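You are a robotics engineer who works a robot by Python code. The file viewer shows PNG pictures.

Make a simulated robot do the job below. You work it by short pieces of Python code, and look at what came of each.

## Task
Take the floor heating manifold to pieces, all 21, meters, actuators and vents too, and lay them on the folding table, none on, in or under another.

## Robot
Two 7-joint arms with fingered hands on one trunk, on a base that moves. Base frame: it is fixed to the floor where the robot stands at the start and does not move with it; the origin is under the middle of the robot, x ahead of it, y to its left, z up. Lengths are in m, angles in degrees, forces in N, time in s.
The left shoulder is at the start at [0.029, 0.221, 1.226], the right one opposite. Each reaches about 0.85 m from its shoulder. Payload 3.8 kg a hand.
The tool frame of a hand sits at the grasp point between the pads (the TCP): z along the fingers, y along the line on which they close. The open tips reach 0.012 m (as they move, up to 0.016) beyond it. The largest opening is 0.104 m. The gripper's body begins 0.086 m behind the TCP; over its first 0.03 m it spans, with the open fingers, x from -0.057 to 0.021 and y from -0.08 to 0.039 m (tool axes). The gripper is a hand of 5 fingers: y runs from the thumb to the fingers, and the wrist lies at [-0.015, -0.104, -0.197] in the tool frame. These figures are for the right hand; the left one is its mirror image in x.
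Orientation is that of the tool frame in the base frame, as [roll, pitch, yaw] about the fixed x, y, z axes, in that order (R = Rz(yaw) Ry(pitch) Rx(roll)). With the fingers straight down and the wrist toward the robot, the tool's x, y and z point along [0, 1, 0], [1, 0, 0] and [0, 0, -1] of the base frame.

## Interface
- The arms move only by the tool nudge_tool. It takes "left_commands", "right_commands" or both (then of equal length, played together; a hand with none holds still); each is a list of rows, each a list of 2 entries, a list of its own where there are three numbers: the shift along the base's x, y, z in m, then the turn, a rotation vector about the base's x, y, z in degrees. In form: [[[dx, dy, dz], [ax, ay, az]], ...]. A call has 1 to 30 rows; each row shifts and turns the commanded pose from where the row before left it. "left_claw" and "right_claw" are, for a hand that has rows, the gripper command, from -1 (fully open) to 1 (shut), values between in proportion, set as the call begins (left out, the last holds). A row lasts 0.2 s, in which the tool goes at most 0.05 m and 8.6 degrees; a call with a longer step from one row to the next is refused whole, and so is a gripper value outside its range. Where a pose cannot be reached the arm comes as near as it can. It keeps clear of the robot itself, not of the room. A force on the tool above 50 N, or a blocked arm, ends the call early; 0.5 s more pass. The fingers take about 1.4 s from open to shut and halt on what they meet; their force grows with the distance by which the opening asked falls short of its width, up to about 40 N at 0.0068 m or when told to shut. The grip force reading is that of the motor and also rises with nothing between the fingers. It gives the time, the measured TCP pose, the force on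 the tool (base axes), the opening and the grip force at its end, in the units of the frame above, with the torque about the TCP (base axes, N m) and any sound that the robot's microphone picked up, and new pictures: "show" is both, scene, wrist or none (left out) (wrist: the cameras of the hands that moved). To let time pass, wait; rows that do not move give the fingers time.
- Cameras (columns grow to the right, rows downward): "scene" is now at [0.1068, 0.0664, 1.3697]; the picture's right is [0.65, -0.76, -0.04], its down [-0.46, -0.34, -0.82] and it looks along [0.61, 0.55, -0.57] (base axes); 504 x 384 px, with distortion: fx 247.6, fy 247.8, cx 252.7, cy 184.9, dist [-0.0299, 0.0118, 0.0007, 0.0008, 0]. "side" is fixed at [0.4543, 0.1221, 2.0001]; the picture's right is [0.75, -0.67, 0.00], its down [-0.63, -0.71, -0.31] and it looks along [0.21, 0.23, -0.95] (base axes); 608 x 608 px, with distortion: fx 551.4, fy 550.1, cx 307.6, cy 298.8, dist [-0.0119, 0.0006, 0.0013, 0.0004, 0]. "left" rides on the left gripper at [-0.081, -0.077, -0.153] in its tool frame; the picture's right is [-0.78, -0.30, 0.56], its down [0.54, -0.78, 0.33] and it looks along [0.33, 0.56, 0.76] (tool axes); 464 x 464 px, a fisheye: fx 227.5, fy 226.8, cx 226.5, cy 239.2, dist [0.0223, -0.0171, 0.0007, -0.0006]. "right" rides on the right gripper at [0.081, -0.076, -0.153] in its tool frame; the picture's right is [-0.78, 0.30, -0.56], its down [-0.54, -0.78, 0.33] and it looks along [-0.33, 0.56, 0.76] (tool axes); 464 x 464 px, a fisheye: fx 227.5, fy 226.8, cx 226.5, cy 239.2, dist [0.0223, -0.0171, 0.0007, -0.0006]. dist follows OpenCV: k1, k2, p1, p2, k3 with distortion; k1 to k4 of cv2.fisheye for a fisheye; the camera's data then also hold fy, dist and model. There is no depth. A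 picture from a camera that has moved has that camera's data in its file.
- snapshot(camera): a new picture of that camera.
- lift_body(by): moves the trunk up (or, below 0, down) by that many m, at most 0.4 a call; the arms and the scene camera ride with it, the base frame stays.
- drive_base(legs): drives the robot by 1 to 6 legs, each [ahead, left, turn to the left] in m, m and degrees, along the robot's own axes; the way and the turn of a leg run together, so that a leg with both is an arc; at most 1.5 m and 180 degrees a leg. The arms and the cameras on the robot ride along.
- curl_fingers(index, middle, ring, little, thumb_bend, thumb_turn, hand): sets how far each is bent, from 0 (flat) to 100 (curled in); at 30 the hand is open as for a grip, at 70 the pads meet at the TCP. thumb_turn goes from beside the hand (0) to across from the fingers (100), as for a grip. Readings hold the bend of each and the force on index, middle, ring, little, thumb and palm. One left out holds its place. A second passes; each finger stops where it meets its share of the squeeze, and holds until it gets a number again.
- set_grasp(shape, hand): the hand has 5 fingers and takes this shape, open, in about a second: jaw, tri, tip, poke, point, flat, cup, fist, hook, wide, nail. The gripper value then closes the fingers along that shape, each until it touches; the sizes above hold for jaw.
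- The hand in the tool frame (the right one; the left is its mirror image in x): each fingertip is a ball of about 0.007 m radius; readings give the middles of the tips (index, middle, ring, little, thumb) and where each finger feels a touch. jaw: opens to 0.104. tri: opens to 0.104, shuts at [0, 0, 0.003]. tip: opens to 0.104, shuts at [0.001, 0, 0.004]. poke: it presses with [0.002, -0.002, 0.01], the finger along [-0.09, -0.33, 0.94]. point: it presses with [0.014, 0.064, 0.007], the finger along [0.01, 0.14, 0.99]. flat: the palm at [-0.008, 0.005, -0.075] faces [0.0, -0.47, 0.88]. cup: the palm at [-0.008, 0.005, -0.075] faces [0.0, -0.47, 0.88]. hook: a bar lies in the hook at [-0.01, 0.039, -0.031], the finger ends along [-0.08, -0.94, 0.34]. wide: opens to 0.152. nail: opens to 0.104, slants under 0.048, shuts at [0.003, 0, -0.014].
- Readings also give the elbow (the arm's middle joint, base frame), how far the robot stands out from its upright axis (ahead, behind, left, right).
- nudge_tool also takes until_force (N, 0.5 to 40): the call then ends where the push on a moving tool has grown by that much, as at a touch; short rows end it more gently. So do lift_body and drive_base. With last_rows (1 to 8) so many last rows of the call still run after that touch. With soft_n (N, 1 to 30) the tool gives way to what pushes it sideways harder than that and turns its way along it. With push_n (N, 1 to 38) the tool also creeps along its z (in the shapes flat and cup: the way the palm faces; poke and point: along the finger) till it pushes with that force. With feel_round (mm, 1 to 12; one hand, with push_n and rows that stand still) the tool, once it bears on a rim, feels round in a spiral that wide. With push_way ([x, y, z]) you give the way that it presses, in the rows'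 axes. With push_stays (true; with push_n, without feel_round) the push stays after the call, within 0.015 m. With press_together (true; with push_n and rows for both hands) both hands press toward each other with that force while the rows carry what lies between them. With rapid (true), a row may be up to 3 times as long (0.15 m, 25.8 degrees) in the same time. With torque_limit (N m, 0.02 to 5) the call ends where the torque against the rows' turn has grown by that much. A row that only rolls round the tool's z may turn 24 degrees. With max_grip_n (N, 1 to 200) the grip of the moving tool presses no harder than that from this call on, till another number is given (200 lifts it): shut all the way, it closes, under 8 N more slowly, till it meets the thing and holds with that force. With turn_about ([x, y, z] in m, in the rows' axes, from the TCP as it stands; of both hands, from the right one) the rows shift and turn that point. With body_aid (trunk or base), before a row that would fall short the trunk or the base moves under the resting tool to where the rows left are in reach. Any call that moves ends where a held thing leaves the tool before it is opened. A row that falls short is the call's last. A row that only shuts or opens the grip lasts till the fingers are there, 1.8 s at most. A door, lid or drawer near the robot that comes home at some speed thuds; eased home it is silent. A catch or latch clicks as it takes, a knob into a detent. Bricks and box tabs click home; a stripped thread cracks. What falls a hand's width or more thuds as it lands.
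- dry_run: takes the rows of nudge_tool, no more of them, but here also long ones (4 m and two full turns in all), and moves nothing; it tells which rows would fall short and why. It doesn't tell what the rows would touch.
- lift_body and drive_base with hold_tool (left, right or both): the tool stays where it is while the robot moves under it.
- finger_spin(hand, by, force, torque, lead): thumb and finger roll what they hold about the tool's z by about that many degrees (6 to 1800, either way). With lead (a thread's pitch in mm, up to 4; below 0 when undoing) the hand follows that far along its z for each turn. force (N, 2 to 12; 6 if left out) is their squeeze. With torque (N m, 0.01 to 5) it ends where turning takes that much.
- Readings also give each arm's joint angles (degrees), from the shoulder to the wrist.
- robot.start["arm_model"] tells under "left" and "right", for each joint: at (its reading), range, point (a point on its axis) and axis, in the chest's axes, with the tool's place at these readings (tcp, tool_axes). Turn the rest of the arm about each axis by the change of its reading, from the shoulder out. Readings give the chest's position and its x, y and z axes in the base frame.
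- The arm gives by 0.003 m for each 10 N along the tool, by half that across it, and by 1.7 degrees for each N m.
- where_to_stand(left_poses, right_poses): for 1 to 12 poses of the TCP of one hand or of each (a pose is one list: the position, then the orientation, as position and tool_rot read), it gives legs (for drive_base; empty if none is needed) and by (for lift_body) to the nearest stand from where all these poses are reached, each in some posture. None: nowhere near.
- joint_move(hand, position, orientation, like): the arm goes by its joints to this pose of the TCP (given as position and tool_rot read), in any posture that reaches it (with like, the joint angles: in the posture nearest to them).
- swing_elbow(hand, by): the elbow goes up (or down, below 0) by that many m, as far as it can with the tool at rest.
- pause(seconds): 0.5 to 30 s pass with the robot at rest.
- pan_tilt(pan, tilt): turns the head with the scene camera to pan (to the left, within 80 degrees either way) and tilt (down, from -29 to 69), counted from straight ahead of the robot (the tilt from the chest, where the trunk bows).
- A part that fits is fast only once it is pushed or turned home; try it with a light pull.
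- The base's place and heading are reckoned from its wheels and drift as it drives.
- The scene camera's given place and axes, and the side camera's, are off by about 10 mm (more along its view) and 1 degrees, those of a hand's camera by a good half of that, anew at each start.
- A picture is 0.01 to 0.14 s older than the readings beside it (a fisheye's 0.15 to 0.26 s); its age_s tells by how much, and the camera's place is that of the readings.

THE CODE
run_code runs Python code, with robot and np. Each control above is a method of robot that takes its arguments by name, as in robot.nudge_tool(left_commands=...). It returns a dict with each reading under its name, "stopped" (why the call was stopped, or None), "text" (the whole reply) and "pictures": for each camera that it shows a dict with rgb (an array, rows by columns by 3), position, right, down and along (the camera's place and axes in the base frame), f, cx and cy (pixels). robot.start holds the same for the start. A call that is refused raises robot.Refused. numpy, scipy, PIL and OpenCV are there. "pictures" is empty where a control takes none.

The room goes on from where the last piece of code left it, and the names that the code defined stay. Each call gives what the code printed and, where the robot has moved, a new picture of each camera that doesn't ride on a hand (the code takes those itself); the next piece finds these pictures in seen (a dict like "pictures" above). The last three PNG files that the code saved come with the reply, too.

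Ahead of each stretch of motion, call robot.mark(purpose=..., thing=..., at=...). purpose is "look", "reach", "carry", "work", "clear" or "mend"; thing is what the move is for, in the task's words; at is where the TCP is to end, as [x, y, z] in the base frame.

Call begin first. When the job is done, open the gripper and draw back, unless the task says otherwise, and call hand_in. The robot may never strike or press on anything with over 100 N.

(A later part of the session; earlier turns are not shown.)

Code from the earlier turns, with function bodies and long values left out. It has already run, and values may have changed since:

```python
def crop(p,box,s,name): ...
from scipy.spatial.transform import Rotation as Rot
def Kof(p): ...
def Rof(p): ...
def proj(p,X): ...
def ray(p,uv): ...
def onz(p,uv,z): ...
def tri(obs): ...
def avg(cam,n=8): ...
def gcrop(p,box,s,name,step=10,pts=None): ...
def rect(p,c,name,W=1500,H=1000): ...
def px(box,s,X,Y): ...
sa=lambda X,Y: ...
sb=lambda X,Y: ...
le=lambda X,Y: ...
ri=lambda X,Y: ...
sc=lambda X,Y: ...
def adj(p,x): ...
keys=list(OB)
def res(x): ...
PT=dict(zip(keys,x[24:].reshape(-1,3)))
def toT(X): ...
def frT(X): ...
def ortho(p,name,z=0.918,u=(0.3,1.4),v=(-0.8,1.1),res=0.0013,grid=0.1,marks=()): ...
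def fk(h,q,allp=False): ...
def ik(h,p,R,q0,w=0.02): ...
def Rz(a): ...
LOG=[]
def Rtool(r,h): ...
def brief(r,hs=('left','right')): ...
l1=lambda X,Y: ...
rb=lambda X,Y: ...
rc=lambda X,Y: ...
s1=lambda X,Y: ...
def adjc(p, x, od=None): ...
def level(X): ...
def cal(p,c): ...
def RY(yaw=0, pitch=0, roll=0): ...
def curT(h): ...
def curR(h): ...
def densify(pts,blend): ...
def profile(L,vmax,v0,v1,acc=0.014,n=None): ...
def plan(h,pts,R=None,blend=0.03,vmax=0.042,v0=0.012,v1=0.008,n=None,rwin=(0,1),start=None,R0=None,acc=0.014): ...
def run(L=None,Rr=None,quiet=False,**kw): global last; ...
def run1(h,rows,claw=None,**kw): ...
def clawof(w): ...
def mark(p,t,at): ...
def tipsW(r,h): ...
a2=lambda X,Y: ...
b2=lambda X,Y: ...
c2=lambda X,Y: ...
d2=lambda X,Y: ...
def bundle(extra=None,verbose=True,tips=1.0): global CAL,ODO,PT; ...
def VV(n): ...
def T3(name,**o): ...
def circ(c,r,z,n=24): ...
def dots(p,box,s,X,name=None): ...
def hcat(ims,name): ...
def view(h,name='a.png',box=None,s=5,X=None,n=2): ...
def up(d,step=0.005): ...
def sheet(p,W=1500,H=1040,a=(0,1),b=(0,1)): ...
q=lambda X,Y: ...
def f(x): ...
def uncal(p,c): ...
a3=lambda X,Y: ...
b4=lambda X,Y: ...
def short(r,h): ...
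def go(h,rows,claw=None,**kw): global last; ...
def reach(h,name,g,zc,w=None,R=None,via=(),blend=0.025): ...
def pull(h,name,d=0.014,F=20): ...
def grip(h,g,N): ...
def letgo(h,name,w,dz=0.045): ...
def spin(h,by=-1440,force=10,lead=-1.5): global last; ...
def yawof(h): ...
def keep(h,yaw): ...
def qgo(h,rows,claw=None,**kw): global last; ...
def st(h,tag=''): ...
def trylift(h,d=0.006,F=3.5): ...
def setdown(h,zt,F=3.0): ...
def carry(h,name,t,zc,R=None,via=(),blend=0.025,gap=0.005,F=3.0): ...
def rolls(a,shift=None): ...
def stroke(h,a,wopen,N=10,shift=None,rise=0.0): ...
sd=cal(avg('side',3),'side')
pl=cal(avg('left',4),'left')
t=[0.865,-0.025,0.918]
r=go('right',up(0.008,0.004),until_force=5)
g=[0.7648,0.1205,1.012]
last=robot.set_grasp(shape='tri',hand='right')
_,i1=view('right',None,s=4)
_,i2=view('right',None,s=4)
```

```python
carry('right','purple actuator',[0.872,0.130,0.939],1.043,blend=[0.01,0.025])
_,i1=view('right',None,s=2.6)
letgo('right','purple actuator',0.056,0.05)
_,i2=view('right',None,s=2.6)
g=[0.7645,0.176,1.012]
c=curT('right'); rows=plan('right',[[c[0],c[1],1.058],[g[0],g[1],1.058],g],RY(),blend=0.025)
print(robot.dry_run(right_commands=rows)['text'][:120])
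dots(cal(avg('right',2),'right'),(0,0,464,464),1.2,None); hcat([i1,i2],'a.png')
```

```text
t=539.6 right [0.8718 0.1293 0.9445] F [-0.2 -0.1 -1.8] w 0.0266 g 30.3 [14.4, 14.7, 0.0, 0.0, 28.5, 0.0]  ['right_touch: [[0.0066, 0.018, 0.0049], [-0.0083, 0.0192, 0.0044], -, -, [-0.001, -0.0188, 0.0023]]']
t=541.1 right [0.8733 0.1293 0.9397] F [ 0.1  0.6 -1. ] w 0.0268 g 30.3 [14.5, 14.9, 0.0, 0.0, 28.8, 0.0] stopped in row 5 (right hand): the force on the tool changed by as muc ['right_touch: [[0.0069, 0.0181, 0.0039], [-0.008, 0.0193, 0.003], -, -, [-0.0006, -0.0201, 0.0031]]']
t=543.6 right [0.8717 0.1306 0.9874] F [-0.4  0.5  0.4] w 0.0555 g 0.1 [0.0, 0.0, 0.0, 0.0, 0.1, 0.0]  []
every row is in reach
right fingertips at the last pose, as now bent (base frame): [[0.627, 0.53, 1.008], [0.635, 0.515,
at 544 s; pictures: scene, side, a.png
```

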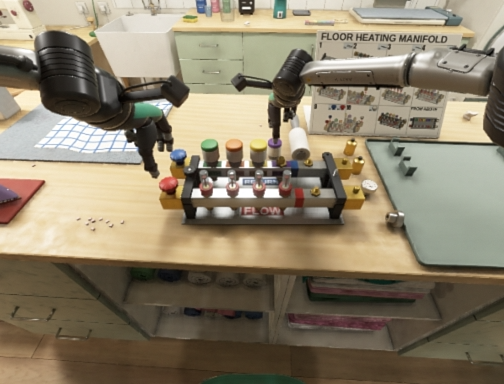

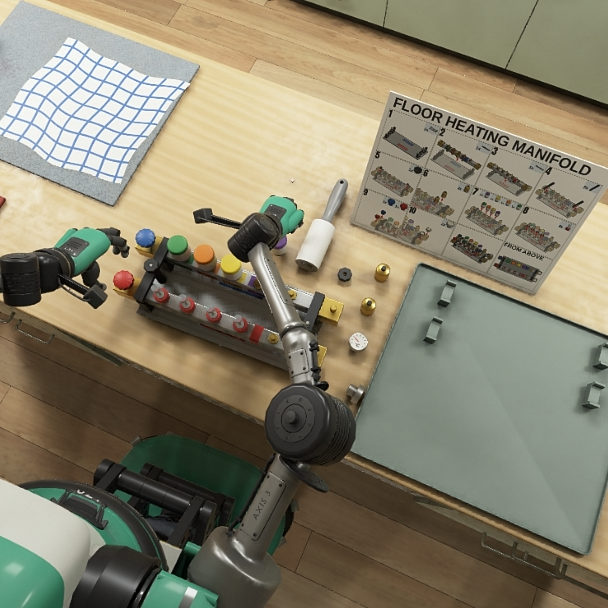

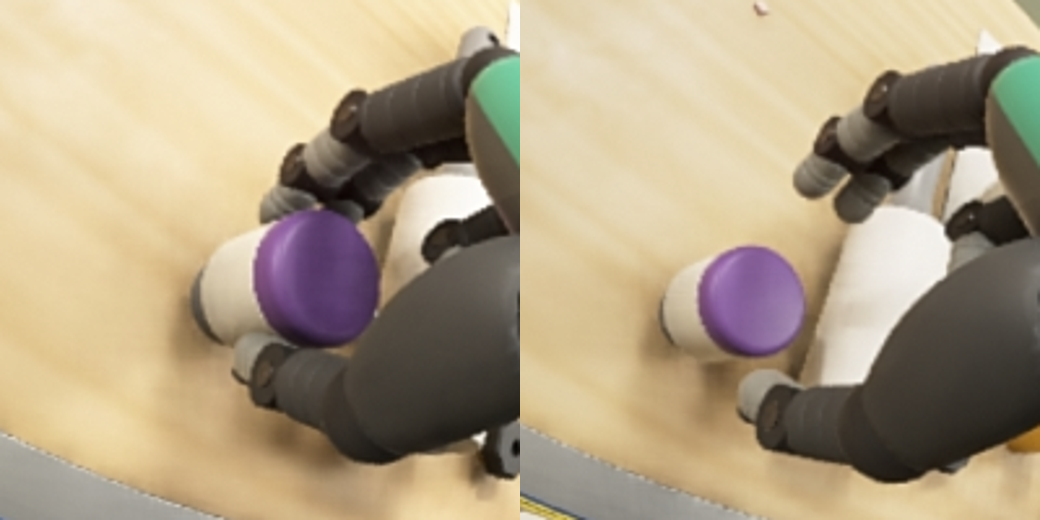

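```python
def popped(): return 'pop' in last['text'] and not last['stopped']
reach('right','yellow actuator',g,1.058,blend=0.025)
grip('right',g,30); z0=curT('right')[2]
pull('right','yellow actuator',0.014,16); assert popped()
carry('right','yellow actuator',[0.872,0.188,z0-0.0715],1.043,blend=[0.01,0.025])
_,i1=view('right',None,s=3)
letgo('right','yellow actuator',0.056,0.05)
_,i2=view('right',None,s=3); hcat([i1,i2],'a.png')
```

```text
t=545.6 right [0.7671 0.1757 1.0123] F [ 0.  -0.6 -0.2] w 0.0557 g 0.1 [0.0, 0.0, 0.1, 0.0, 0.0, 0.1]  []
t=547.7 right [0.7659 0.1755 1.0112] F [-0.9 -1.6 -0.2] w 0.0266 g 29.9 [13.4, 13.9, 0.0, 0.1, 29.8, 0.0]  ['right_touch: [[0.009, 0.0174, 0.004], [-0.0072, 0.018, 0.005], -, -, [0.0, -0.0208, 0.0024]]']
t=548.8 right [0.7659 0.1753 1.0269] F [-0.3  0.  -0.2] w 0.0265 g 29.9 [14.4, 13.8, 0.1, 0.0, 29.0, 0.1]  ['right_touch: [[0.0093, 0.0177, 0.0044], [-0.0063, 0.0183, 0.004], -, -, [0.0013, -0.0209, 0.0036]]', 'heard: pop']
t=551.0 right [0.8726 0.1881 0.9449] F [ 0.4  0.2 -1.5] w 0.0263 g 29.9 [15.8, 13.4, 0.0, 0.1, 28.4, 0.1]  ['right_touch: [[0.0078, 0.0169, 0.0038], [-0.0057, 0.0172, 0.0039], -, -, [0.0016, -0.0214, 0.0025]]']
t=552.6 right [0.8721 0.188  0.9398] F [0.6 0.5 1. ] w 0.0263 g 30.4 [15.2, 15.2, 0.1, 0.0, 29.1, 0.0] stopped in row 5 (right hand): the force on the tool changed by as muc ['right_touch: [[0.0082, 0.0174, 0.0041], [-0.007, 0.0172, 0.004], -, -, [0.0012, -0.0204, 0.003]]']
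t=555.0 right [0.8707 0.1881 0.9884] F [0.6 0.1 0.3] w 0.0560 g 0.0 [0.1, 0.1, 0.1, 0.0, 0.1, 0.0]  []
at 555 s; pictures: scene, side, a.png
```

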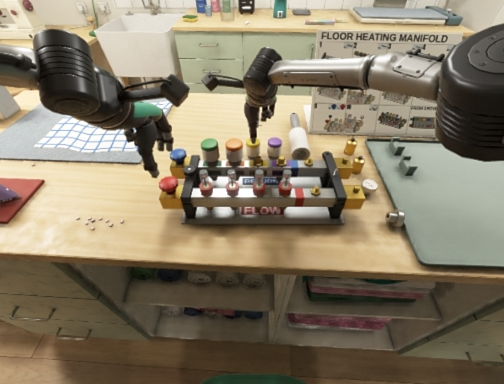

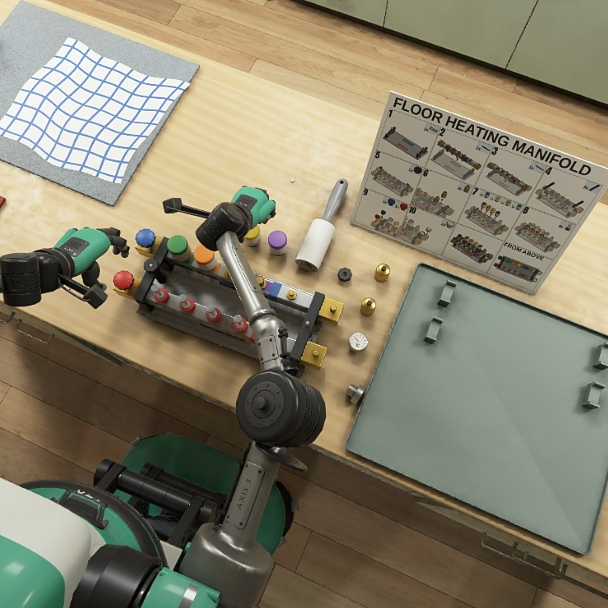

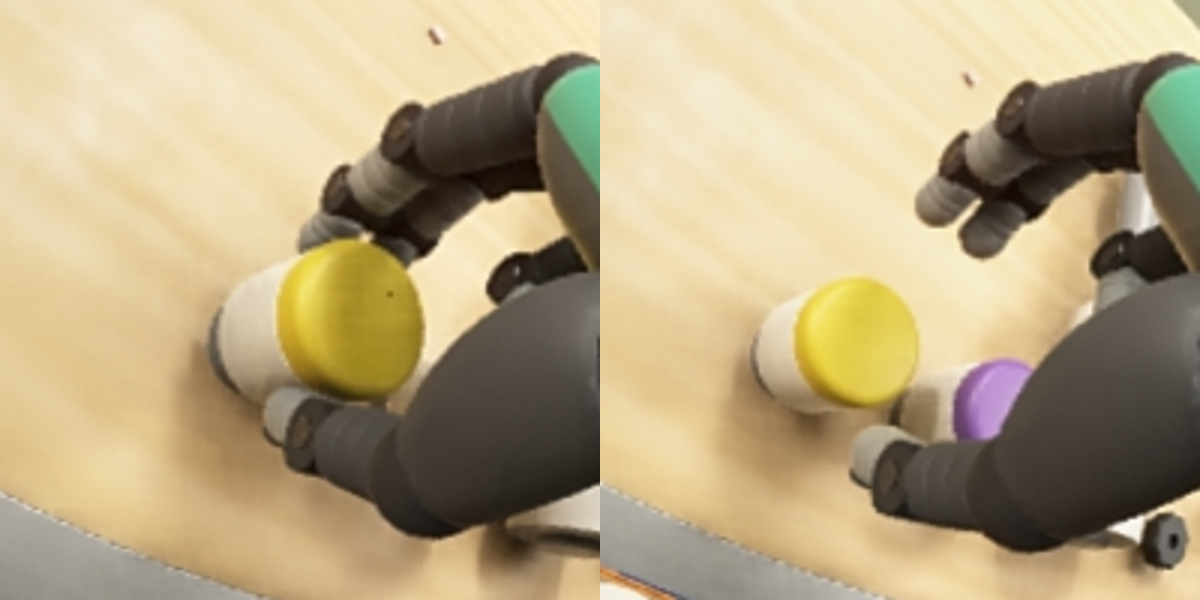

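```python
c=curT('right'); mark('clear','yellow actuator',[0.68,-0.12,1.085])
go('right',plan('right',[[c[0],c[1],1.07],[0.68,-0.12,1.085]],RY(),blend=0.04,v0=0.02))
g=[0.668,0.3655,0.9952]
reach('left','red handwheel',g,1.03,blend=0.02)
grip('left',g,30); _,i1=view('left',None,s=4); z0=curT('left')[2]
pull('left','red handwheel',0.014,16); _,i2=view('left',None,s=4); hcat([i1,i2],'a.png')
```

```text
t=558.0 right [ 0.681  -0.1198  1.0845] F [-0.4 -0.6  0.1] w 0.0558 g 0.0 [0.1, 0.0, 0.0, 0.1, 0.0, 0.0]  []
t=559.3 left [0.6696 0.3684 0.9944] F [ 0.2 -0.1 -0.8] w 0.0575 g 0.1 [0.0, 0.0, 0.1, 0.1, 0.0, 0.0]  []
correct [-0.0016 -0.0029  0.0008]
t=559.8 left [0.6671 0.3644 0.9975] F [ 0.5  0.3 -0.1] w 0.0575 g 0.0 [0.1, 0.0, 0.0, 0.0, 0.1, 0.0]  []
t=562.1 left [0.6674 0.3644 0.9972] F [ 2.5 -0.3 -0.1] w 0.0256 g 30.0 [13.1, 12.9, 0.0, 0.0, 24.3, 0.0]  ['left_touch: [[-0.0085, 0.0167, 0.0041], [0.008, 0.018, 0.004], -, -, [0.0002, -0.018, 0.0028]]']
t=563.2 left [0.667  0.3626 1.0109] F [ 0.3 -1.1 -0.8] w 0.0251 g 21.4 [11.5, 11.4, 0.0, 0.0, 21.7, 0.0]  ['left_touch: [[-0.0072, 0.0173, 0.0038], [0.0081, 0.0177, 0.0035], -, -, [0.0012, -0.0176, 0.003]]', 'heard: pop']
at 563 s; pictures: scene, side, a.png
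```

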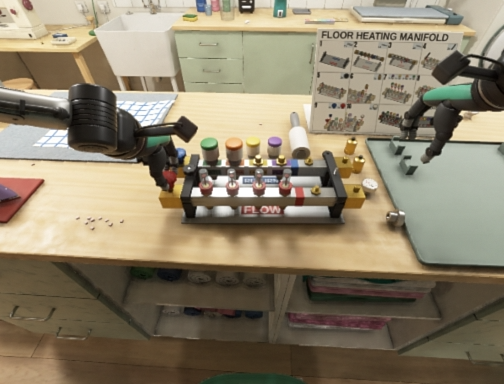

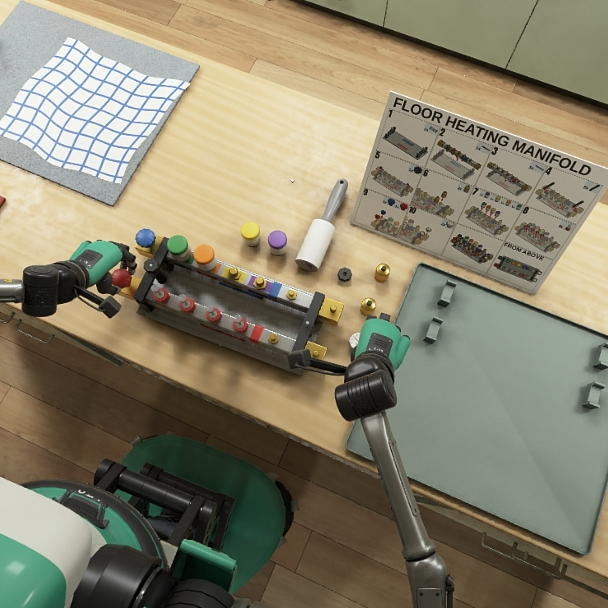

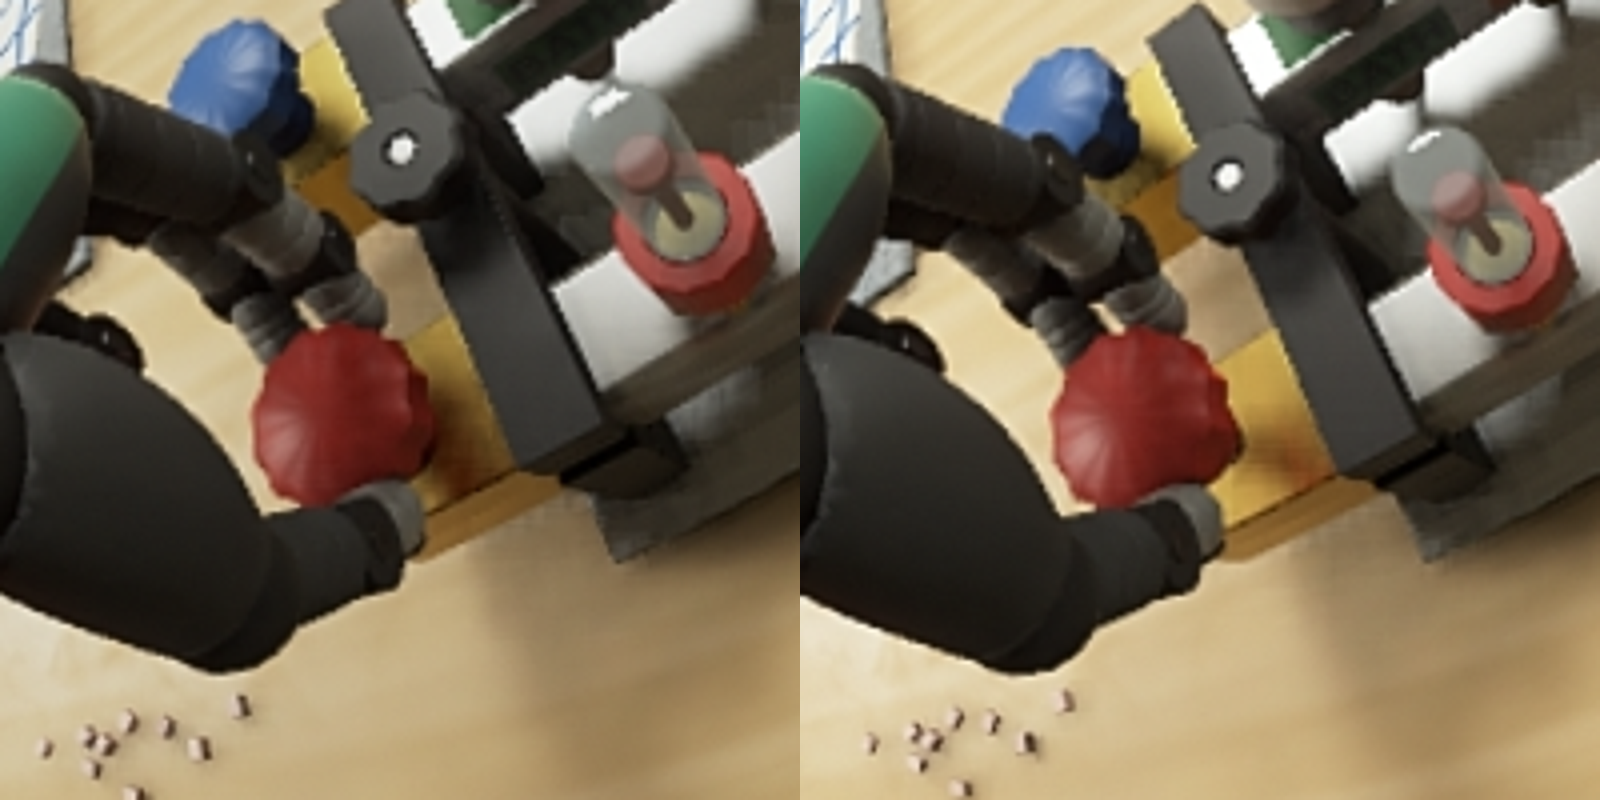

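```python
EST={h:toT(last[h+'_position']) for h in ('left','right')}
EST['left']=np.array([0.6672,0.3637,1.011])
def curT(h): return EST[h].copy()
def _upd(h,rows):
    m=toT(last[h+'_position']); d=toT(np.sum([r[0] for r in rows],0))
    if last['stopped']:
        e=EST[h].copy(); n=np.linalg.norm(d); u=d/max(n,1e-9); pred=e+u*np.dot(m-e,u); EST[h]=pred+0.4*(m-pred)
        if np.linalg.norm(m-pred)>0.004: EST[h]=m
    else:
        pred=EST[h]+d; EST[h]=pred+0.35*(m-pred) if np.linalg.norm(m-pred)<0.005 else m
def qgo(h,rows,claw=None,**kw):
    global last
    if claw is not None: kw[h+'_claw']=float(claw)
    kw[h+'_commands']=rows
    last=robot.nudge_tool(**kw); LOG.append(last); _upd(h,rows); return last
def go(h,rows,claw=None,**kw):
    qgo(h,rows,claw,**kw); short(last,h); return last
carry('left','red handwheel',[0.72,0.692,z0-0.0705],1.025,blend=[0.01,0.05])
_,i1=view('left',None,s=3)
letgo('left','red handwheel',0.054,0.04)
_,i2=view('left',None,s=3); hcat([i1,i2],'a.png'); print(last['left_joint angles'],toT(last['left_elbow']))
```

```text
t=566.9 left [0.7184 0.6913 0.931 ] F [-0.7 -0.4 -0.8] w 0.0239 g 30.0 [15.3, 14.6, 0.1, 0.0, 28.4, 0.0]  ['left_touch: [[-0.0075, 0.0164, 0.0041], [0.0078, 0.0179, 0.0038], -, -, [-0.0002, -0.0173, 0.0029]]']
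t=568.4 left [0.7191 0.692  0.9258] F [-0.8  0.6  0.2] w 0.0238 g 29.7 [15.8, 14.1, 0.0, 0.1, 28.0, 0.1] stopped in row 5 (left hand): the force on the tool changed by as much ['left_touch: [[-0.0075, 0.0162, 0.0045], [0.0075, 0.0183, 0.0038], -, -, [-0.0019, -0.0182, 0.0026]]']
t=570.6 left [0.7182 0.6922 0.9655] F [-0.8  0.3  0.2] w 0.0539 g 0.0 [0.0, 0.0, 0.0, 0.0, 0.0, 0.1]  []
[-35.1, 104.8, 18.7, 87.3, 101.2, -32.8, 2.9] [0.304  0.6857 1.2692]
at 571 s; pictures: scene, side, a.png
```

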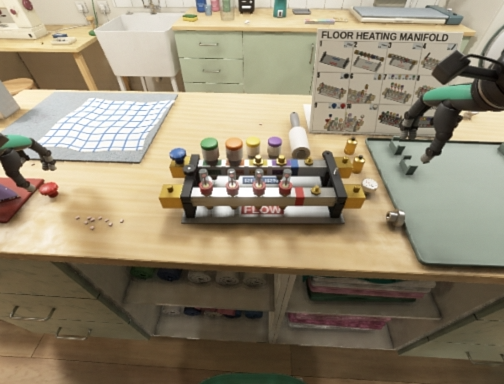

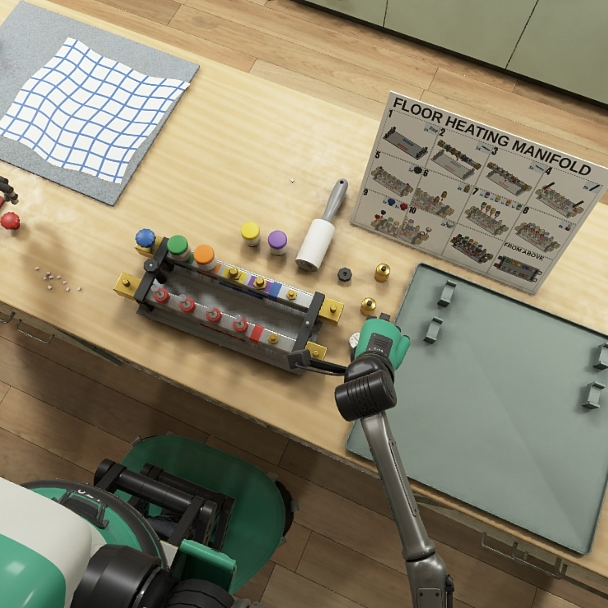

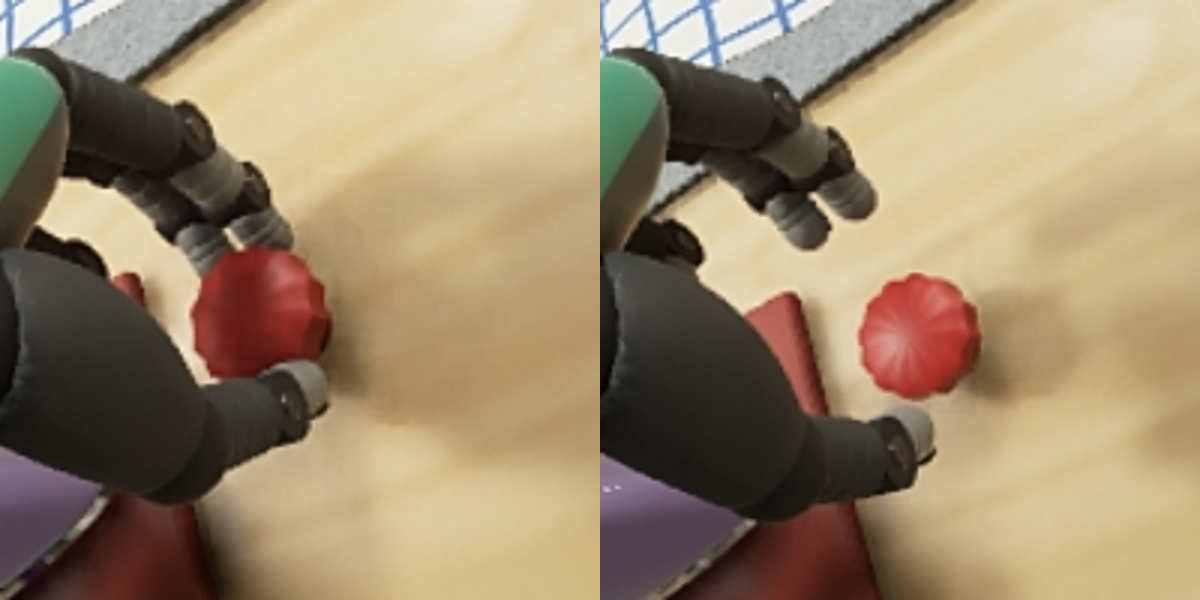

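```python
g=[0.7640,0.3650,0.9960]
reach('left','blue handwheel',g,1.03,blend=[0.04,0.025])
grip('left',g,30); z0=curT('left')[2]; _,i0=view('left',None,s=2.6)
pull('left','blue handwheel',0.014,16); assert popped()
carry('left','blue handwheel',[0.635,0.688,z0-0.0712],1.025,blend=[0.01,0.05])
_,i1=view('left',None,s=2.6)
letgo('left','blue handwheel',0.056,0.04)
_,i2=view('left',None,s=2.6); hcat([i0,i1,i2],'a.png')
```

```text
t=573.7 left [0.764  0.3635 0.9953] F [ 1.  -0.4 -0.2] w 0.0539 g 0.1 [0.0, 0.1, 0.0, 0.0, 0.1, 0.0]  []
t=575.6 left [0.7643 0.363  0.9949] F [ 0.5 -1.2 -0.2] w 0.0245 g 30.1 [13.5, 13.5, 0.0, 0.0, 28.1, 0.0]  ['left_touch: [[-0.0063, 0.0152, 0.004], [0.0089, 0.018, 0.0037], -, -, [-0.0006, -0.0181, 0.0031]]']
t=576.9 left [0.7642 0.3632 1.0091] F [-0.5 -0.1 -0.8] w 0.0240 g 30.6 [11.4, 18.3, 0.0, 0.0, 28.0, 0.1]  ['left_touch: [[-0.009, 0.0133, 0.0034], [0.0105, 0.0187, 0.0034], -, -, [0.0001, -0.0175, 0.0032]]', 'heard: pop']
t=580.0 left [0.6345 0.6895 0.9284] F [-0.   0.1 -0.4] w 0.0221 g 30.6 [11.3, 19.8, 0.0, 0.1, 28.3, 0.1]  ['left_touch: [[-0.0076, 0.0131, 0.0039], [0.0081, 0.0201, 0.0035], -, -, [0.0, -0.0173, 0.0024]]']
t=581.0 left [0.6344 0.6894 0.9287] F [0.7 1.4 0.5] w 0.0221 g 29.6 [11.3, 20.0, 0.0, 0.0, 28.7, 0.0] stopped in row 3 (left hand): the force on the tool changed by as much ['left_touch: [[-0.0078, 0.0141, 0.0047], [0.0078, 0.02, 0.0041], -, -, [0.0013, -0.0169, 0.003]]']
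t=582.2 left [0.6348 0.6881 0.9285] F [-0.2  0.3  2.5] w 0.0224 g 29.5 [11.9, 21.3, 0.0, 0.1, 29.3, 0.1] stopped in row 3 (left hand): the force on the tool changed by as much ['left_touch: [[-0.0092, 0.0139, 0.0036], [0.007, 0.0201, 0.0037], -, -, [0.0012, -0.0175, 0.0025]]']
t=583.4 left [0.6351 0.6877 0.9282] F [-0.3 -0.5  0.7] w 0.0229 g 30.2 [15.4, 22.3, 0.0, 0.1, 28.5, 0.0] stopped in row 3 (left hand): the force on the tool changed by as much ['left_touch: [[-0.0082, 0.0144, 0.0031], [0.0071, 0.0203, 0.0036], -, -, [0.0012, -0.0169, 0.0028]]']
t=585.6 left [0.6343 0.6884 0.9646] F [0.9 0.7 0.4] w 0.0556 g 0.0 [0.0, 0.0, 0.1, 0.1, 0.1, 0.1]  []
at 586 s; pictures: scene, side, a.png
```

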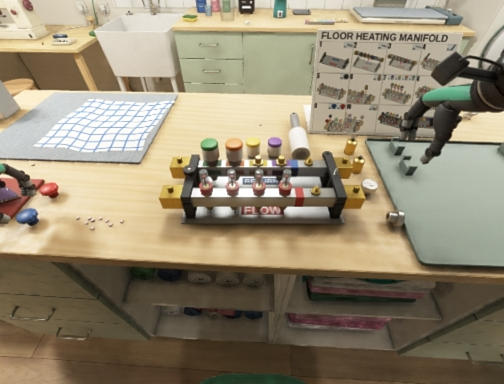

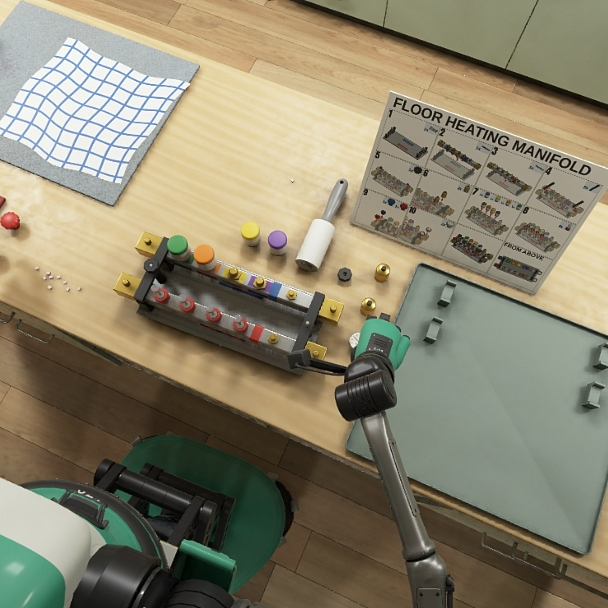

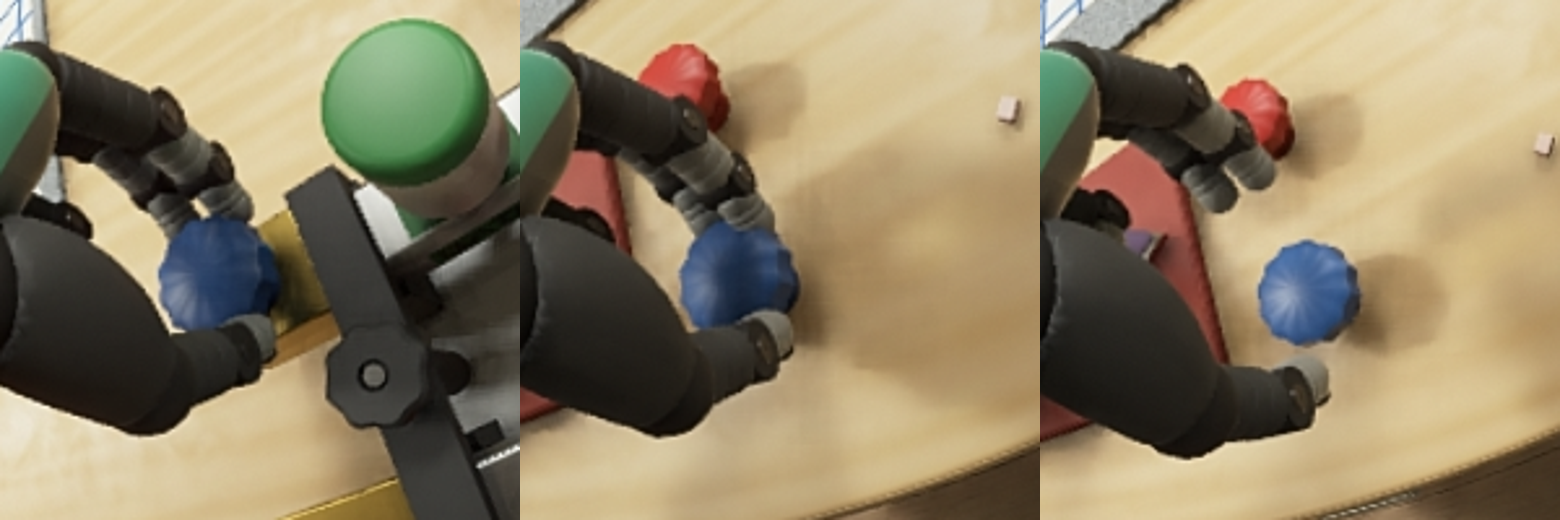

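```python
def setdown(h,zt,F=3.0):
    for i in range(2):
        d=curT(h)[2]-zt+0.006
        r=go(h,up(-d,0.0025),until_force=F)
        if curT(h)[2]<zt+0.005 or toT(r[h+'_ft_force'])[2]>2: break
    return r
def carry(h,name,t,zc,R=None,via=(),blend=0.025,gap=0.007,F=3.0):
    c=curT(h); t=np.array(t,float); mark('carry',name,t)
    pts=([[c[0],c[1],zc]] if c[2]<zc-0.003 else [])+list(via)+[[t[0],t[1],zc],t+[0,0,gap]]
    r=go(h,plan(h,pts,RY() if R is None else R,blend=blend,v1=0.005,rwin=(0.1,0.8)))
    assert not r['stopped'] and r[h+'_finger forces'][4]>2
    return setdown(h,t[2],F)
ims=[]
for nm,g,v in [('green actuator',[0.7645,0.2885,1.012],0.304),('orange actuator',[0.7648,0.232,1.012],0.246)]:
    reach('left',nm,g,1.058,blend=[0.035,0.025])
    grip('left',g,30); z0=curT('left')[2]
    pull('left',nm,0.014,16); assert popped()
    carry('left',nm,[0.872,v,z0-0.0715],1.043,blend=[0.01,0.025])
    letgo('left',nm,0.056,0.05)
    ims.append(view('left',None,s=3)[1])
hcat(ims,'a.png')
```

```text
t=589.2 left [0.7637 0.288  1.0117] F [0.  0.  0.3] w 0.0557 g 0.0 [0.0, 0.0, 0.1, 0.1, 0.0, 0.0]  []
t=591.3 left [0.7639 0.2884 1.0112] F [-0.9  0.   0. ] w 0.0295 g 20.8 [9.6, 11.4, 0.0, 0.0, 20.3, 0.0]  ['left_touch: [[-0.0064, 0.019, 0.0036], [0.007, 0.0176, 0.0037], -, -, [-0.0004, -0.0203, 0.0032]]']
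t=592.6 left [0.7658 0.2875 1.0253] F [-0.5  0.7 -0.2] w 0.0283 g 29.7 [14.4, 13.8, 0.0, 0.0, 28.1, 0.0]  ['left_touch: [[-0.0068, 0.019, 0.0036], [0.0078, 0.0183, 0.0044], -, -, [-0.001, -0.0202, 0.0029]]', 'heard: pop']
t=593.7 left [0.8033 0.2946 1.0431] F [-0.6  0.4 -0.9] w 0.0282 g 30.1 [14.2, 14.6, 0.0, 0.0, 28.4, 0.0]  ['left_touch: [[-0.007, 0.0192, 0.0038], [0.0077, 0.0175, 0.0046], -, -, [-0.0011, -0.0198, 0.003]]', 'left hand out of reach, approached as far as the arm can: row 3 (row 3: joint 1, 2 at its end (1 is at the shoulder); short by 0.023 m and 0.0 degrees)']
Traceback (most recent call last):
  File "code67", line 13, in carry
    return setdown(h,t[2],F)
  File "code67", line 5, in setdown
    r=go(h,up(-d,0.0025),until_force=F)
  File "code65", line 18, in go
    qgo(h,rows,claw,**kw); short(last,h); return last
    ~~~^^^^^^^^^^^^^^^^^^
  File "code65", line 16, in qgo
    last=robot.nudge_tool(**kw); LOG.append(last); _upd(h,rows); return last
Refused: the rows must be a list of 1 to 30 entries
at 594 s; pictures: scene, side
```

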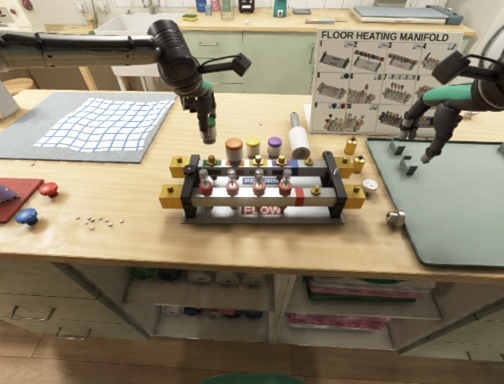

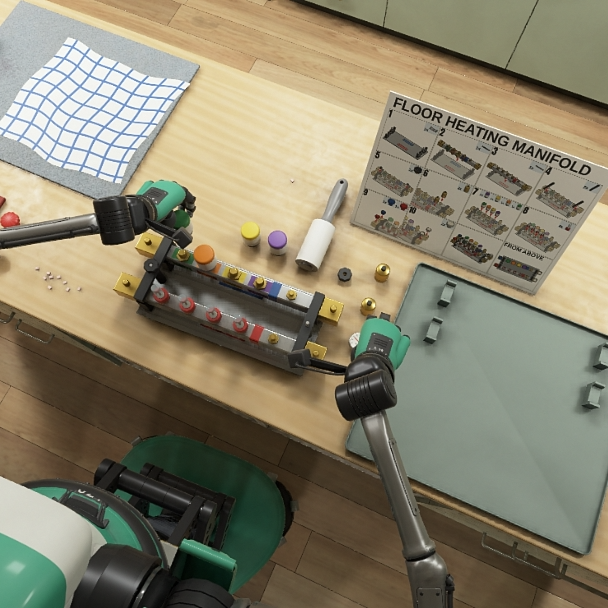

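```python
print(last['left_joint angles'],toT(last['left_elbow']),curT('left'))
def chest(): return np.array(last['chest position']),np.array(last['chest axes']).T
def ikT(h,pT,R,q0):
    c,A=chest(); return ik(h,A.T@(frT(pT)-c),A.T@R,np.array(q0,float))
def fkT(h,q):
    c,A=chest(); p,R,pts=fk(h,q,True); return toT(c+A@p),A@R,toT(c+A@pts[3])
qa=np.array(last['left_joint angles'])
for tgt in ([0.872,0.304,1.12],[0.80,0.45,1.12],[0.70,0.6,1.12]):
    qb,e,m=ikT('left',tgt,RY(),[60,45,-45,75,60,-68,20]); print(tgt,qb.round(),e,m)
    for s in np.linspace(0,1,7):
        p,R,el=fkT('left',qa+(qb-qa)*s); print('  ',p.round(3),'tilt %.0f'%np.degrees(np.arccos(-R[2,2])),el.round(2))
c=curT('left')
for t in ([0.872,0.304,0.95],[0.79,0.545,0.95]):
    print(robot.dry_run(left_commands=plan('left',[[t[0],t[1],1.043],t],RY()))['text'][:600])
```

```text
[-67.0, 146.5, 67.5, 90.8, 72.0, -59.1, 65.3] [0.476  0.5482 1.2994] [0.8033 0.2946 1.0431]
[0.872, 0.304, 1.12] [ 99.  25. -82.  66.  66. -73.  42.] 0.003065231324879173 41.855835502863656
   [0.802 0.296 1.042] tilt 0 [0.48 0.55 1.3 ]
   [0.812 0.616 1.16 ] tilt 13 [0.37 0.63 1.35]
   [0.704 0.82  1.15 ] tilt 8 [0.28 0.69 1.3 ]
   [0.667 0.832 1.024] tilt 14 [0.26 0.7  1.2 ]
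   [0.749 0.681 0.947] tilt 26 [0.33 0.67 1.14]
   [0.84  0.47  0.996] tilt 23 [0.44 0.6  1.15]
code68:12: RuntimeWarning: invalid value encountered in arccos
  p,R,el=fkT('left',qa+(qb-qa)*s); print('  ',p.round(3),'tilt %.0f'%np.degrees(np.arccos(-R[2,2])),el.round(2))
   [0.872 0.304 1.12 ] tilt nan [0.5  0.51 1.25]
[0.8, 0.45, 1.12] [ 84.  52. -61.  91.  63. -81.  34.] 0.027419771252043333 34.48338160225347
   [0.802 0.296 1.042] tilt 0 [0.48 0.55 1.3 ]
   [0.815 0.549 1.152] tilt 15 [0.39 0.62 1.35]
   [0.735 0.733 1.19 ] tilt 15 [0.3  0.67 1.34]
   [0.672 0.799 1.134] tilt 5 [0.25 0.7  1.27]
   [0.691 0.742 1.062] tilt 7 [0.27 0.7  1.2 ]
   [0.756 0.605 1.056] tilt 10 [0.35 0.67 1.17]
   [0.8  0.45 1.12] tilt nan [0.43 0.62 1.2 ]
[0.7, 0.6, 1.12] [ 63.  81. -41. 104.  78. -74.  20.] 0.0027294121299026083 40.27891732823973
   [0.802 0.296 1.042] tilt 0 [0.48 0.55 1.3 ]
   [0.813 0.479 1.133] tilt 15 [0.41 0.6  1.36]
   [0.764 0.629 1.194] tilt 19 [0.33 0.64 1.37]
   [0.699 0.72  1.197] tilt 16 [0.27 0.67 1.34]
   [0.663 0.738 1.16 ] tilt 8 [0.24 0.69 1.29]
   [0.671 0.691 1.124] tilt 2 [0.25 0.7  1.24]
   [0.7  0.6  1.12] tilt nan [0.29 0.69 1.21]
left hand would fall short: row 1, 2, 3, 4, 5, 6 (row 1: joint 1, 2 at its end (1 is at the shoulder); short by 0.008 m and 0.0 degrees; another posture of the arm reaches the last pose; with body_aid the robot looks for a place from which the rows are in reach)
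left fingertips at the last pose, as now bent (base frame): [[0.659, 0.67, 0.946], [0.65, 0.687, 0.946], [0.619, 0.688, 1.015], [0.613, 0.699, 1.02], [0.614, 0.657, 0.947]]
every row is in reach
left fingertips at the last pose, as now bent (base frame): [[0.476, 0.847, 0.946], [0.467, 0.864, 0.946], [0.436, 0.865, 1.015], [0.43, 0.875, 1.02], [0.431, 0.834, 0.947]]
at 594 s; pictures: scene, side
```

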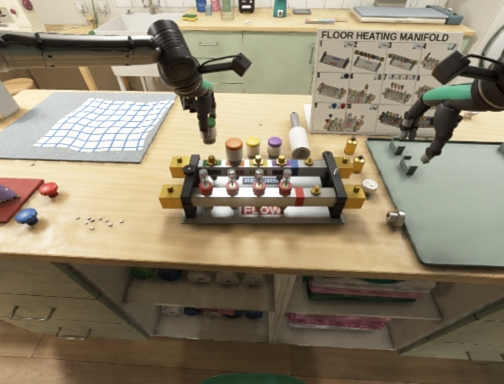

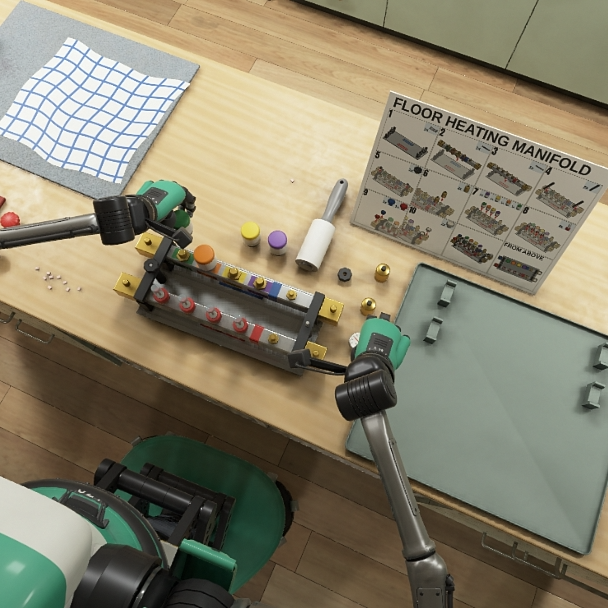

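```python
def fell(): return 'out of reach' in last['text']
def carry(h,name,t,zc,R=None,via=(),blend=0.025,gap=0.007,F=3.0):
    c=curT(h); t=np.array(t,float); mark('carry',name,t)
    pts=([[c[0],c[1],zc]] if c[2]<zc-0.003 else [])+list(via)+[[t[0],t[1],zc],t+[0,0,gap]]
    rows=plan(h,pts,RY() if R is None else R,blend=blend,v1=0.005,rwin=(0.1,0.8))
    d=robot.dry_run(**{h+'_commands':rows})['text']; assert d.startswith('every row'),d
    r=go(h,rows)
    assert not r['stopped'] and not fell() and r[h+'_finger forces'][4]>2
    return setdown(h,t[2],F)
def reach(h,name,g,zc,w=None,R=None,via=(),blend=0.025,rwin=(0.1,0.75)):
    c=curT(h); g=np.array(g,float); mark('reach',name,g)
    pts=([[c[0],c[1],zc]] if c[2]<zc-0.005 else [])+list(via)+[[g[0],g[1],zc],g]
    rows=plan(h,pts,RY() if R is None else R,blend=blend,v1=0.005,rwin=rwin)
    d=robot.dry_run(**{h+'_commands':rows})['text']; assert d.startswith('every row'),d
    r=go(h,rows,None if w is None else clawof(w))
    assert not r['stopped'] and not fell(); return r
carry('left','green actuator',[0.795,0.542,z0-0.0715],1.043,blend=0.04)
letgo('left','green actuator',0.056,0.05)
print(last['left_joint angles']); _,i1=view('left','a.png',s=3)
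qa=np.array(last['left_joint angles'])
for st_ in ([0.64,0.62,1.08],[0.66,0.66,1.08],[0.62,0.58,1.08]):
    q,e,m=ikT('left',st_,RY(),[0,85,10,110,85,-70,10]); print(st_,q.round(),e,m,fkT('left',q)[2])
```

```text
t=596.4 left [0.7932 0.5415 0.9456] F [ 0.1 -0.  -0.3] w 0.0279 g 30.0 [13.2, 16.4, 0.1, 0.1, 28.6, 0.1]  ['left_touch: [[-0.0064, 0.0193, 0.0038], [0.008, 0.0183, 0.0044], -, -, [0.0013, -0.0206, 0.0034]]']
t=598.0 left [0.7948 0.5416 0.9391] F [0.4 0.8 0.6] w 0.0287 g 29.9 [13.9, 15.5, 0.1, 0.1, 28.3, 0.0] stopped in row 5 (left hand): the force on the tool changed by as much ['left_touch: [[-0.0072, 0.0196, 0.0035], [0.0082, 0.0177, 0.005], -, -, [-0.0002, -0.0199, 0.0017]]']
t=600.4 left [0.7939 0.5428 0.9883] F [0.3 0.6 0.1] w 0.0551 g 0.1 [0.1, 0.1, 0.1, 0.0, 0.0, 0.0]  []
[-50.5, 126.8, 32.8, 89.1, 89.9, -31.7, 36.2]
[0.64, 0.62, 1.08] [-17.  76.  38. 115.  74. -75.  16.] 0.0014315193332383985 28.96307599640754 [0.2317 0.695  1.1651]
[0.66, 0.66, 1.08] [-12.  79.  32. 105.  78. -71.   9.] 0.0007640932656991589 38.69647225771713 [0.2418 0.6974 1.1793]
[0.62, 0.58, 1.08] [-19.  74.  40. 124.  71. -78.  23.] 0.004050512485985826 20.083154362182768 [0.2247 0.6934 1.158 ]
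at 600 s; pictures: scene, side, a.png
```

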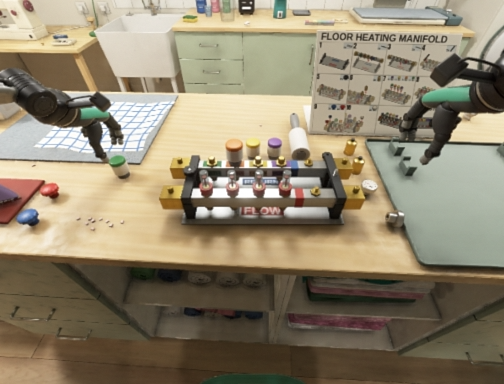

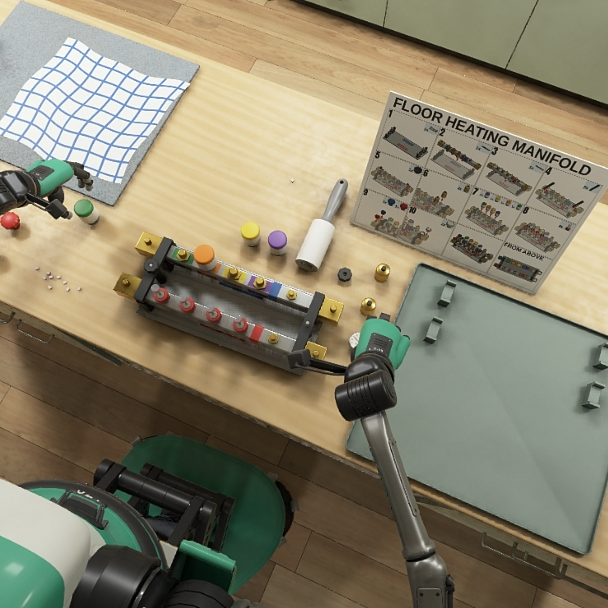

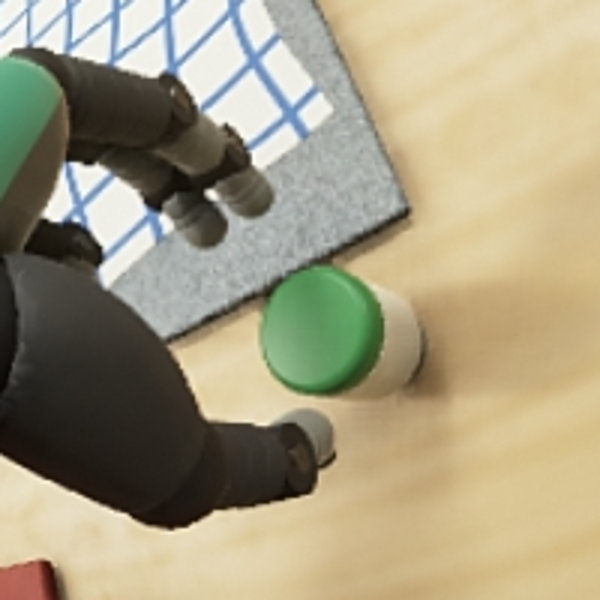

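```python
for tgt,q0_ in (([0.66,0.50,1.09],[10,55,0,120,55,-85,30]),([0.70,0.46,1.10],[30,55,-20,115,55,-85,30]),([0.64,0.56,1.09],[-10,55,20,120,60,-85,20])):
    qb,e,m=ikT('left',tgt,RY(),q0_); print(tgt,qb.round(),round(e,2),round(m))
    for s in np.linspace(0,1,9):
        p,R,el=fkT('left',qa+(qb-qa)*s); print('  ',p.round(3),'tilt %.0f'%np.degrees(np.arccos(min(1,-R[2,2]))),el.round(2))
```

```text
[0.66, 0.5, 1.09] [ 50.  80. -32. 123.  69. -77.  39.] 0.02 21
   [0.794 0.541 0.989] tilt 0 [0.4  0.63 1.31]
   [0.767 0.597 1.022] tilt 3 [0.36 0.65 1.33]
   [0.735 0.634 1.043] tilt 4 [0.32 0.67 1.33]
   [0.705 0.651 1.052] tilt 4 [0.29 0.68 1.31]
   [0.682 0.647 1.054] tilt 3 [0.26 0.69 1.29]
   [0.668 0.626 1.054] tilt 3 [0.25 0.7  1.26]
   [0.663 0.592 1.059] tilt 3 [0.26 0.7  1.24]
   [0.661 0.548 1.07 ] tilt 2 [0.27 0.7  1.21]
   [0.66 0.5  1.09] tilt 0 [0.29 0.69 1.2 ]
[0.7, 0.46, 1.1] [ 69.  68. -49. 116.  64. -82.  42.] 0.03 28
   [0.794 0.541 0.989] tilt 0 [0.4  0.63 1.31]
   [0.763 0.621 1.028] tilt 4 [0.35 0.66 1.33]
   [0.726 0.671 1.046] tilt 4 [0.3  0.68 1.32]
   [0.694 0.689 1.046] tilt 2 [0.27 0.69 1.3 ]
   [0.677 0.677 1.038] tilt 3 [0.26 0.7  1.26]
   [0.675 0.64  1.034] tilt 6 [0.26 0.7  1.23]
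   [0.684 0.585 1.041] tilt 7 [0.28 0.7  1.2 ]
   [0.695 0.523 1.064] tilt 5 [0.31 0.69 1.18]
   [0.7  0.46 1.1 ] tilt 0 [0.35 0.67 1.19]
[0.64, 0.56, 1.09] [-13.  82.  31. 122.  74. -74.  28.] 0.01 22
   [0.794 0.541 0.989] tilt 0 [0.4  0.63 1.31]
   [0.772 0.558 1.005] tilt 1 [0.37 0.65 1.31]
   [0.75 0.57 1.02] tilt 2 [0.35 0.66 1.31]
   [0.729 0.578 1.033] tilt 2 [0.32 0.68 1.3 ]
   [0.708 0.58  1.045] tilt 3 [0.3  0.69 1.28]
   [0.689 0.579 1.057] tilt 2 [0.28 0.69 1.26]
   [0.671 0.575 1.068] tilt 2 [0.27 0.7  1.24]
   [0.655 0.569 1.079] tilt 1 [0.25 0.7  1.22]
   [0.64 0.56 1.09] tilt 0 [0.25 0.7  1.19]
at 600 s; pictures: none, as the robot has not moved
```

```python
tgt=[0.67,0.49,1.09]
mark('mend','orange actuator',tgt)
eul=Rot.from_matrix(RY()).as_euler('xyz',degrees=True)
last=robot.joint_move(hand='left',position=frT(tgt).tolist(),orientation=eul.tolist(),like=[40,68,-25,121,60,-84,37]); LOG.append(last)
EST['left']=0.5*(toT(last['left_position'])+np.array(tgt)); brief(last,['left']); print(last['left_joint angles'],toT(last['left_elbow']))
assert last['left_joint angles'][1]<88
g=[0.7648,0.232,1.012]
reach('left','orange actuator',g,1.062,blend=0.028); print(last['left_joint angles'])
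grip('left',g,30); z0=curT('left')[2]
pull('left','orange actuator',0.014,16); assert popped()
carry('left','orange actuator',[0.872,0.246,z0-0.0715],1.043,blend=[0.01,0.025])
letgo('left','orange actuator',0.056,0.05)
_,i1=view('left','a.png',s=3)
```

```text
t=603.8 stopped=None
 left T=[0.6699 0.4901 1.0906] rot=[-0.2 -0.1  0. ] F=[-0.5  0.1  0.3] M=[-0.03  0.01 -0.02] w=0.0551 g=0.0 ff=[0.0, 0.0, 0.0, 0.0, 0.1, 0.1]
[41.9, 69.9, -20.5, 121.9, 62.8, -85.0, 36.7] [0.3186 0.6776 1.1532]
t=606.4 left [0.764  0.2313 1.011 ] F [ 0.8  0.6 -0.4] w 0.0551 g 0.0 [0.0, 0.0, 0.0, 0.1, 0.0, 0.0]  []
[62.2, 21.7, -54.0, 95.9, 30.0, -91.6, 51.5]
t=608.5 left [0.764  0.2311 1.0111] F [-0.3 -1.1 -0.7] w 0.0299 g 29.5 [13.4, 12.2, 0.0, 0.2, 25.4, 0.1]  ['left_touch: [[-0.0071, 0.0193, 0.0043], [0.0063, 0.0191, 0.0038], -, -, [0.0004, -0.0199, 0.0038]]']
t=609.6 left [0.7647 0.2316 1.0252] F [-0.4  0.2 -1.1] w 0.0282 g 29.9 [14.4, 14.0, 0.0, 0.1, 28.1, 0.1]  ['left_touch: [[-0.0073, 0.0196, 0.0045], [0.0077, 0.0185, 0.0045], -, -, [0.0005, -0.0193, 0.0038]]', 'heard: pop']
t=611.6 left [0.8717 0.2461 0.9469] F [ 0.3 -0.5 -1.6] w 0.0282 g 29.9 [14.5, 14.3, 0.0, 0.1, 28.0, 0.0]  ['left_touch: [[-0.0067, 0.0188, 0.0049], [0.0077, 0.0188, 0.0041], -, -, [0.001, -0.0198, 0.0032]]']
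t=613.4 left [0.8727 0.2449 0.9384] F [-1.  -0.6 -0.8] w 0.0281 g 30.1 [14.6, 14.7, 0.0, 0.1, 28.2, 0.0] stopped in row 6 (left hand): the force on the tool changed by as much ['left_touch: [[-0.0066, 0.0192, 0.0043], [0.0082, 0.0188, 0.0041], -, -, [0.001, -0.0199, 0.0028]]']
t=615.8 left [0.8715 0.2451 0.9893] F [ 0.1 -0.3  0.4] w 0.0560 g 0.0 [0.1, 0.0, 0.0, 0.0, 0.0, 0.0]  []
at 616 s; pictures: scene, side, a.png
```

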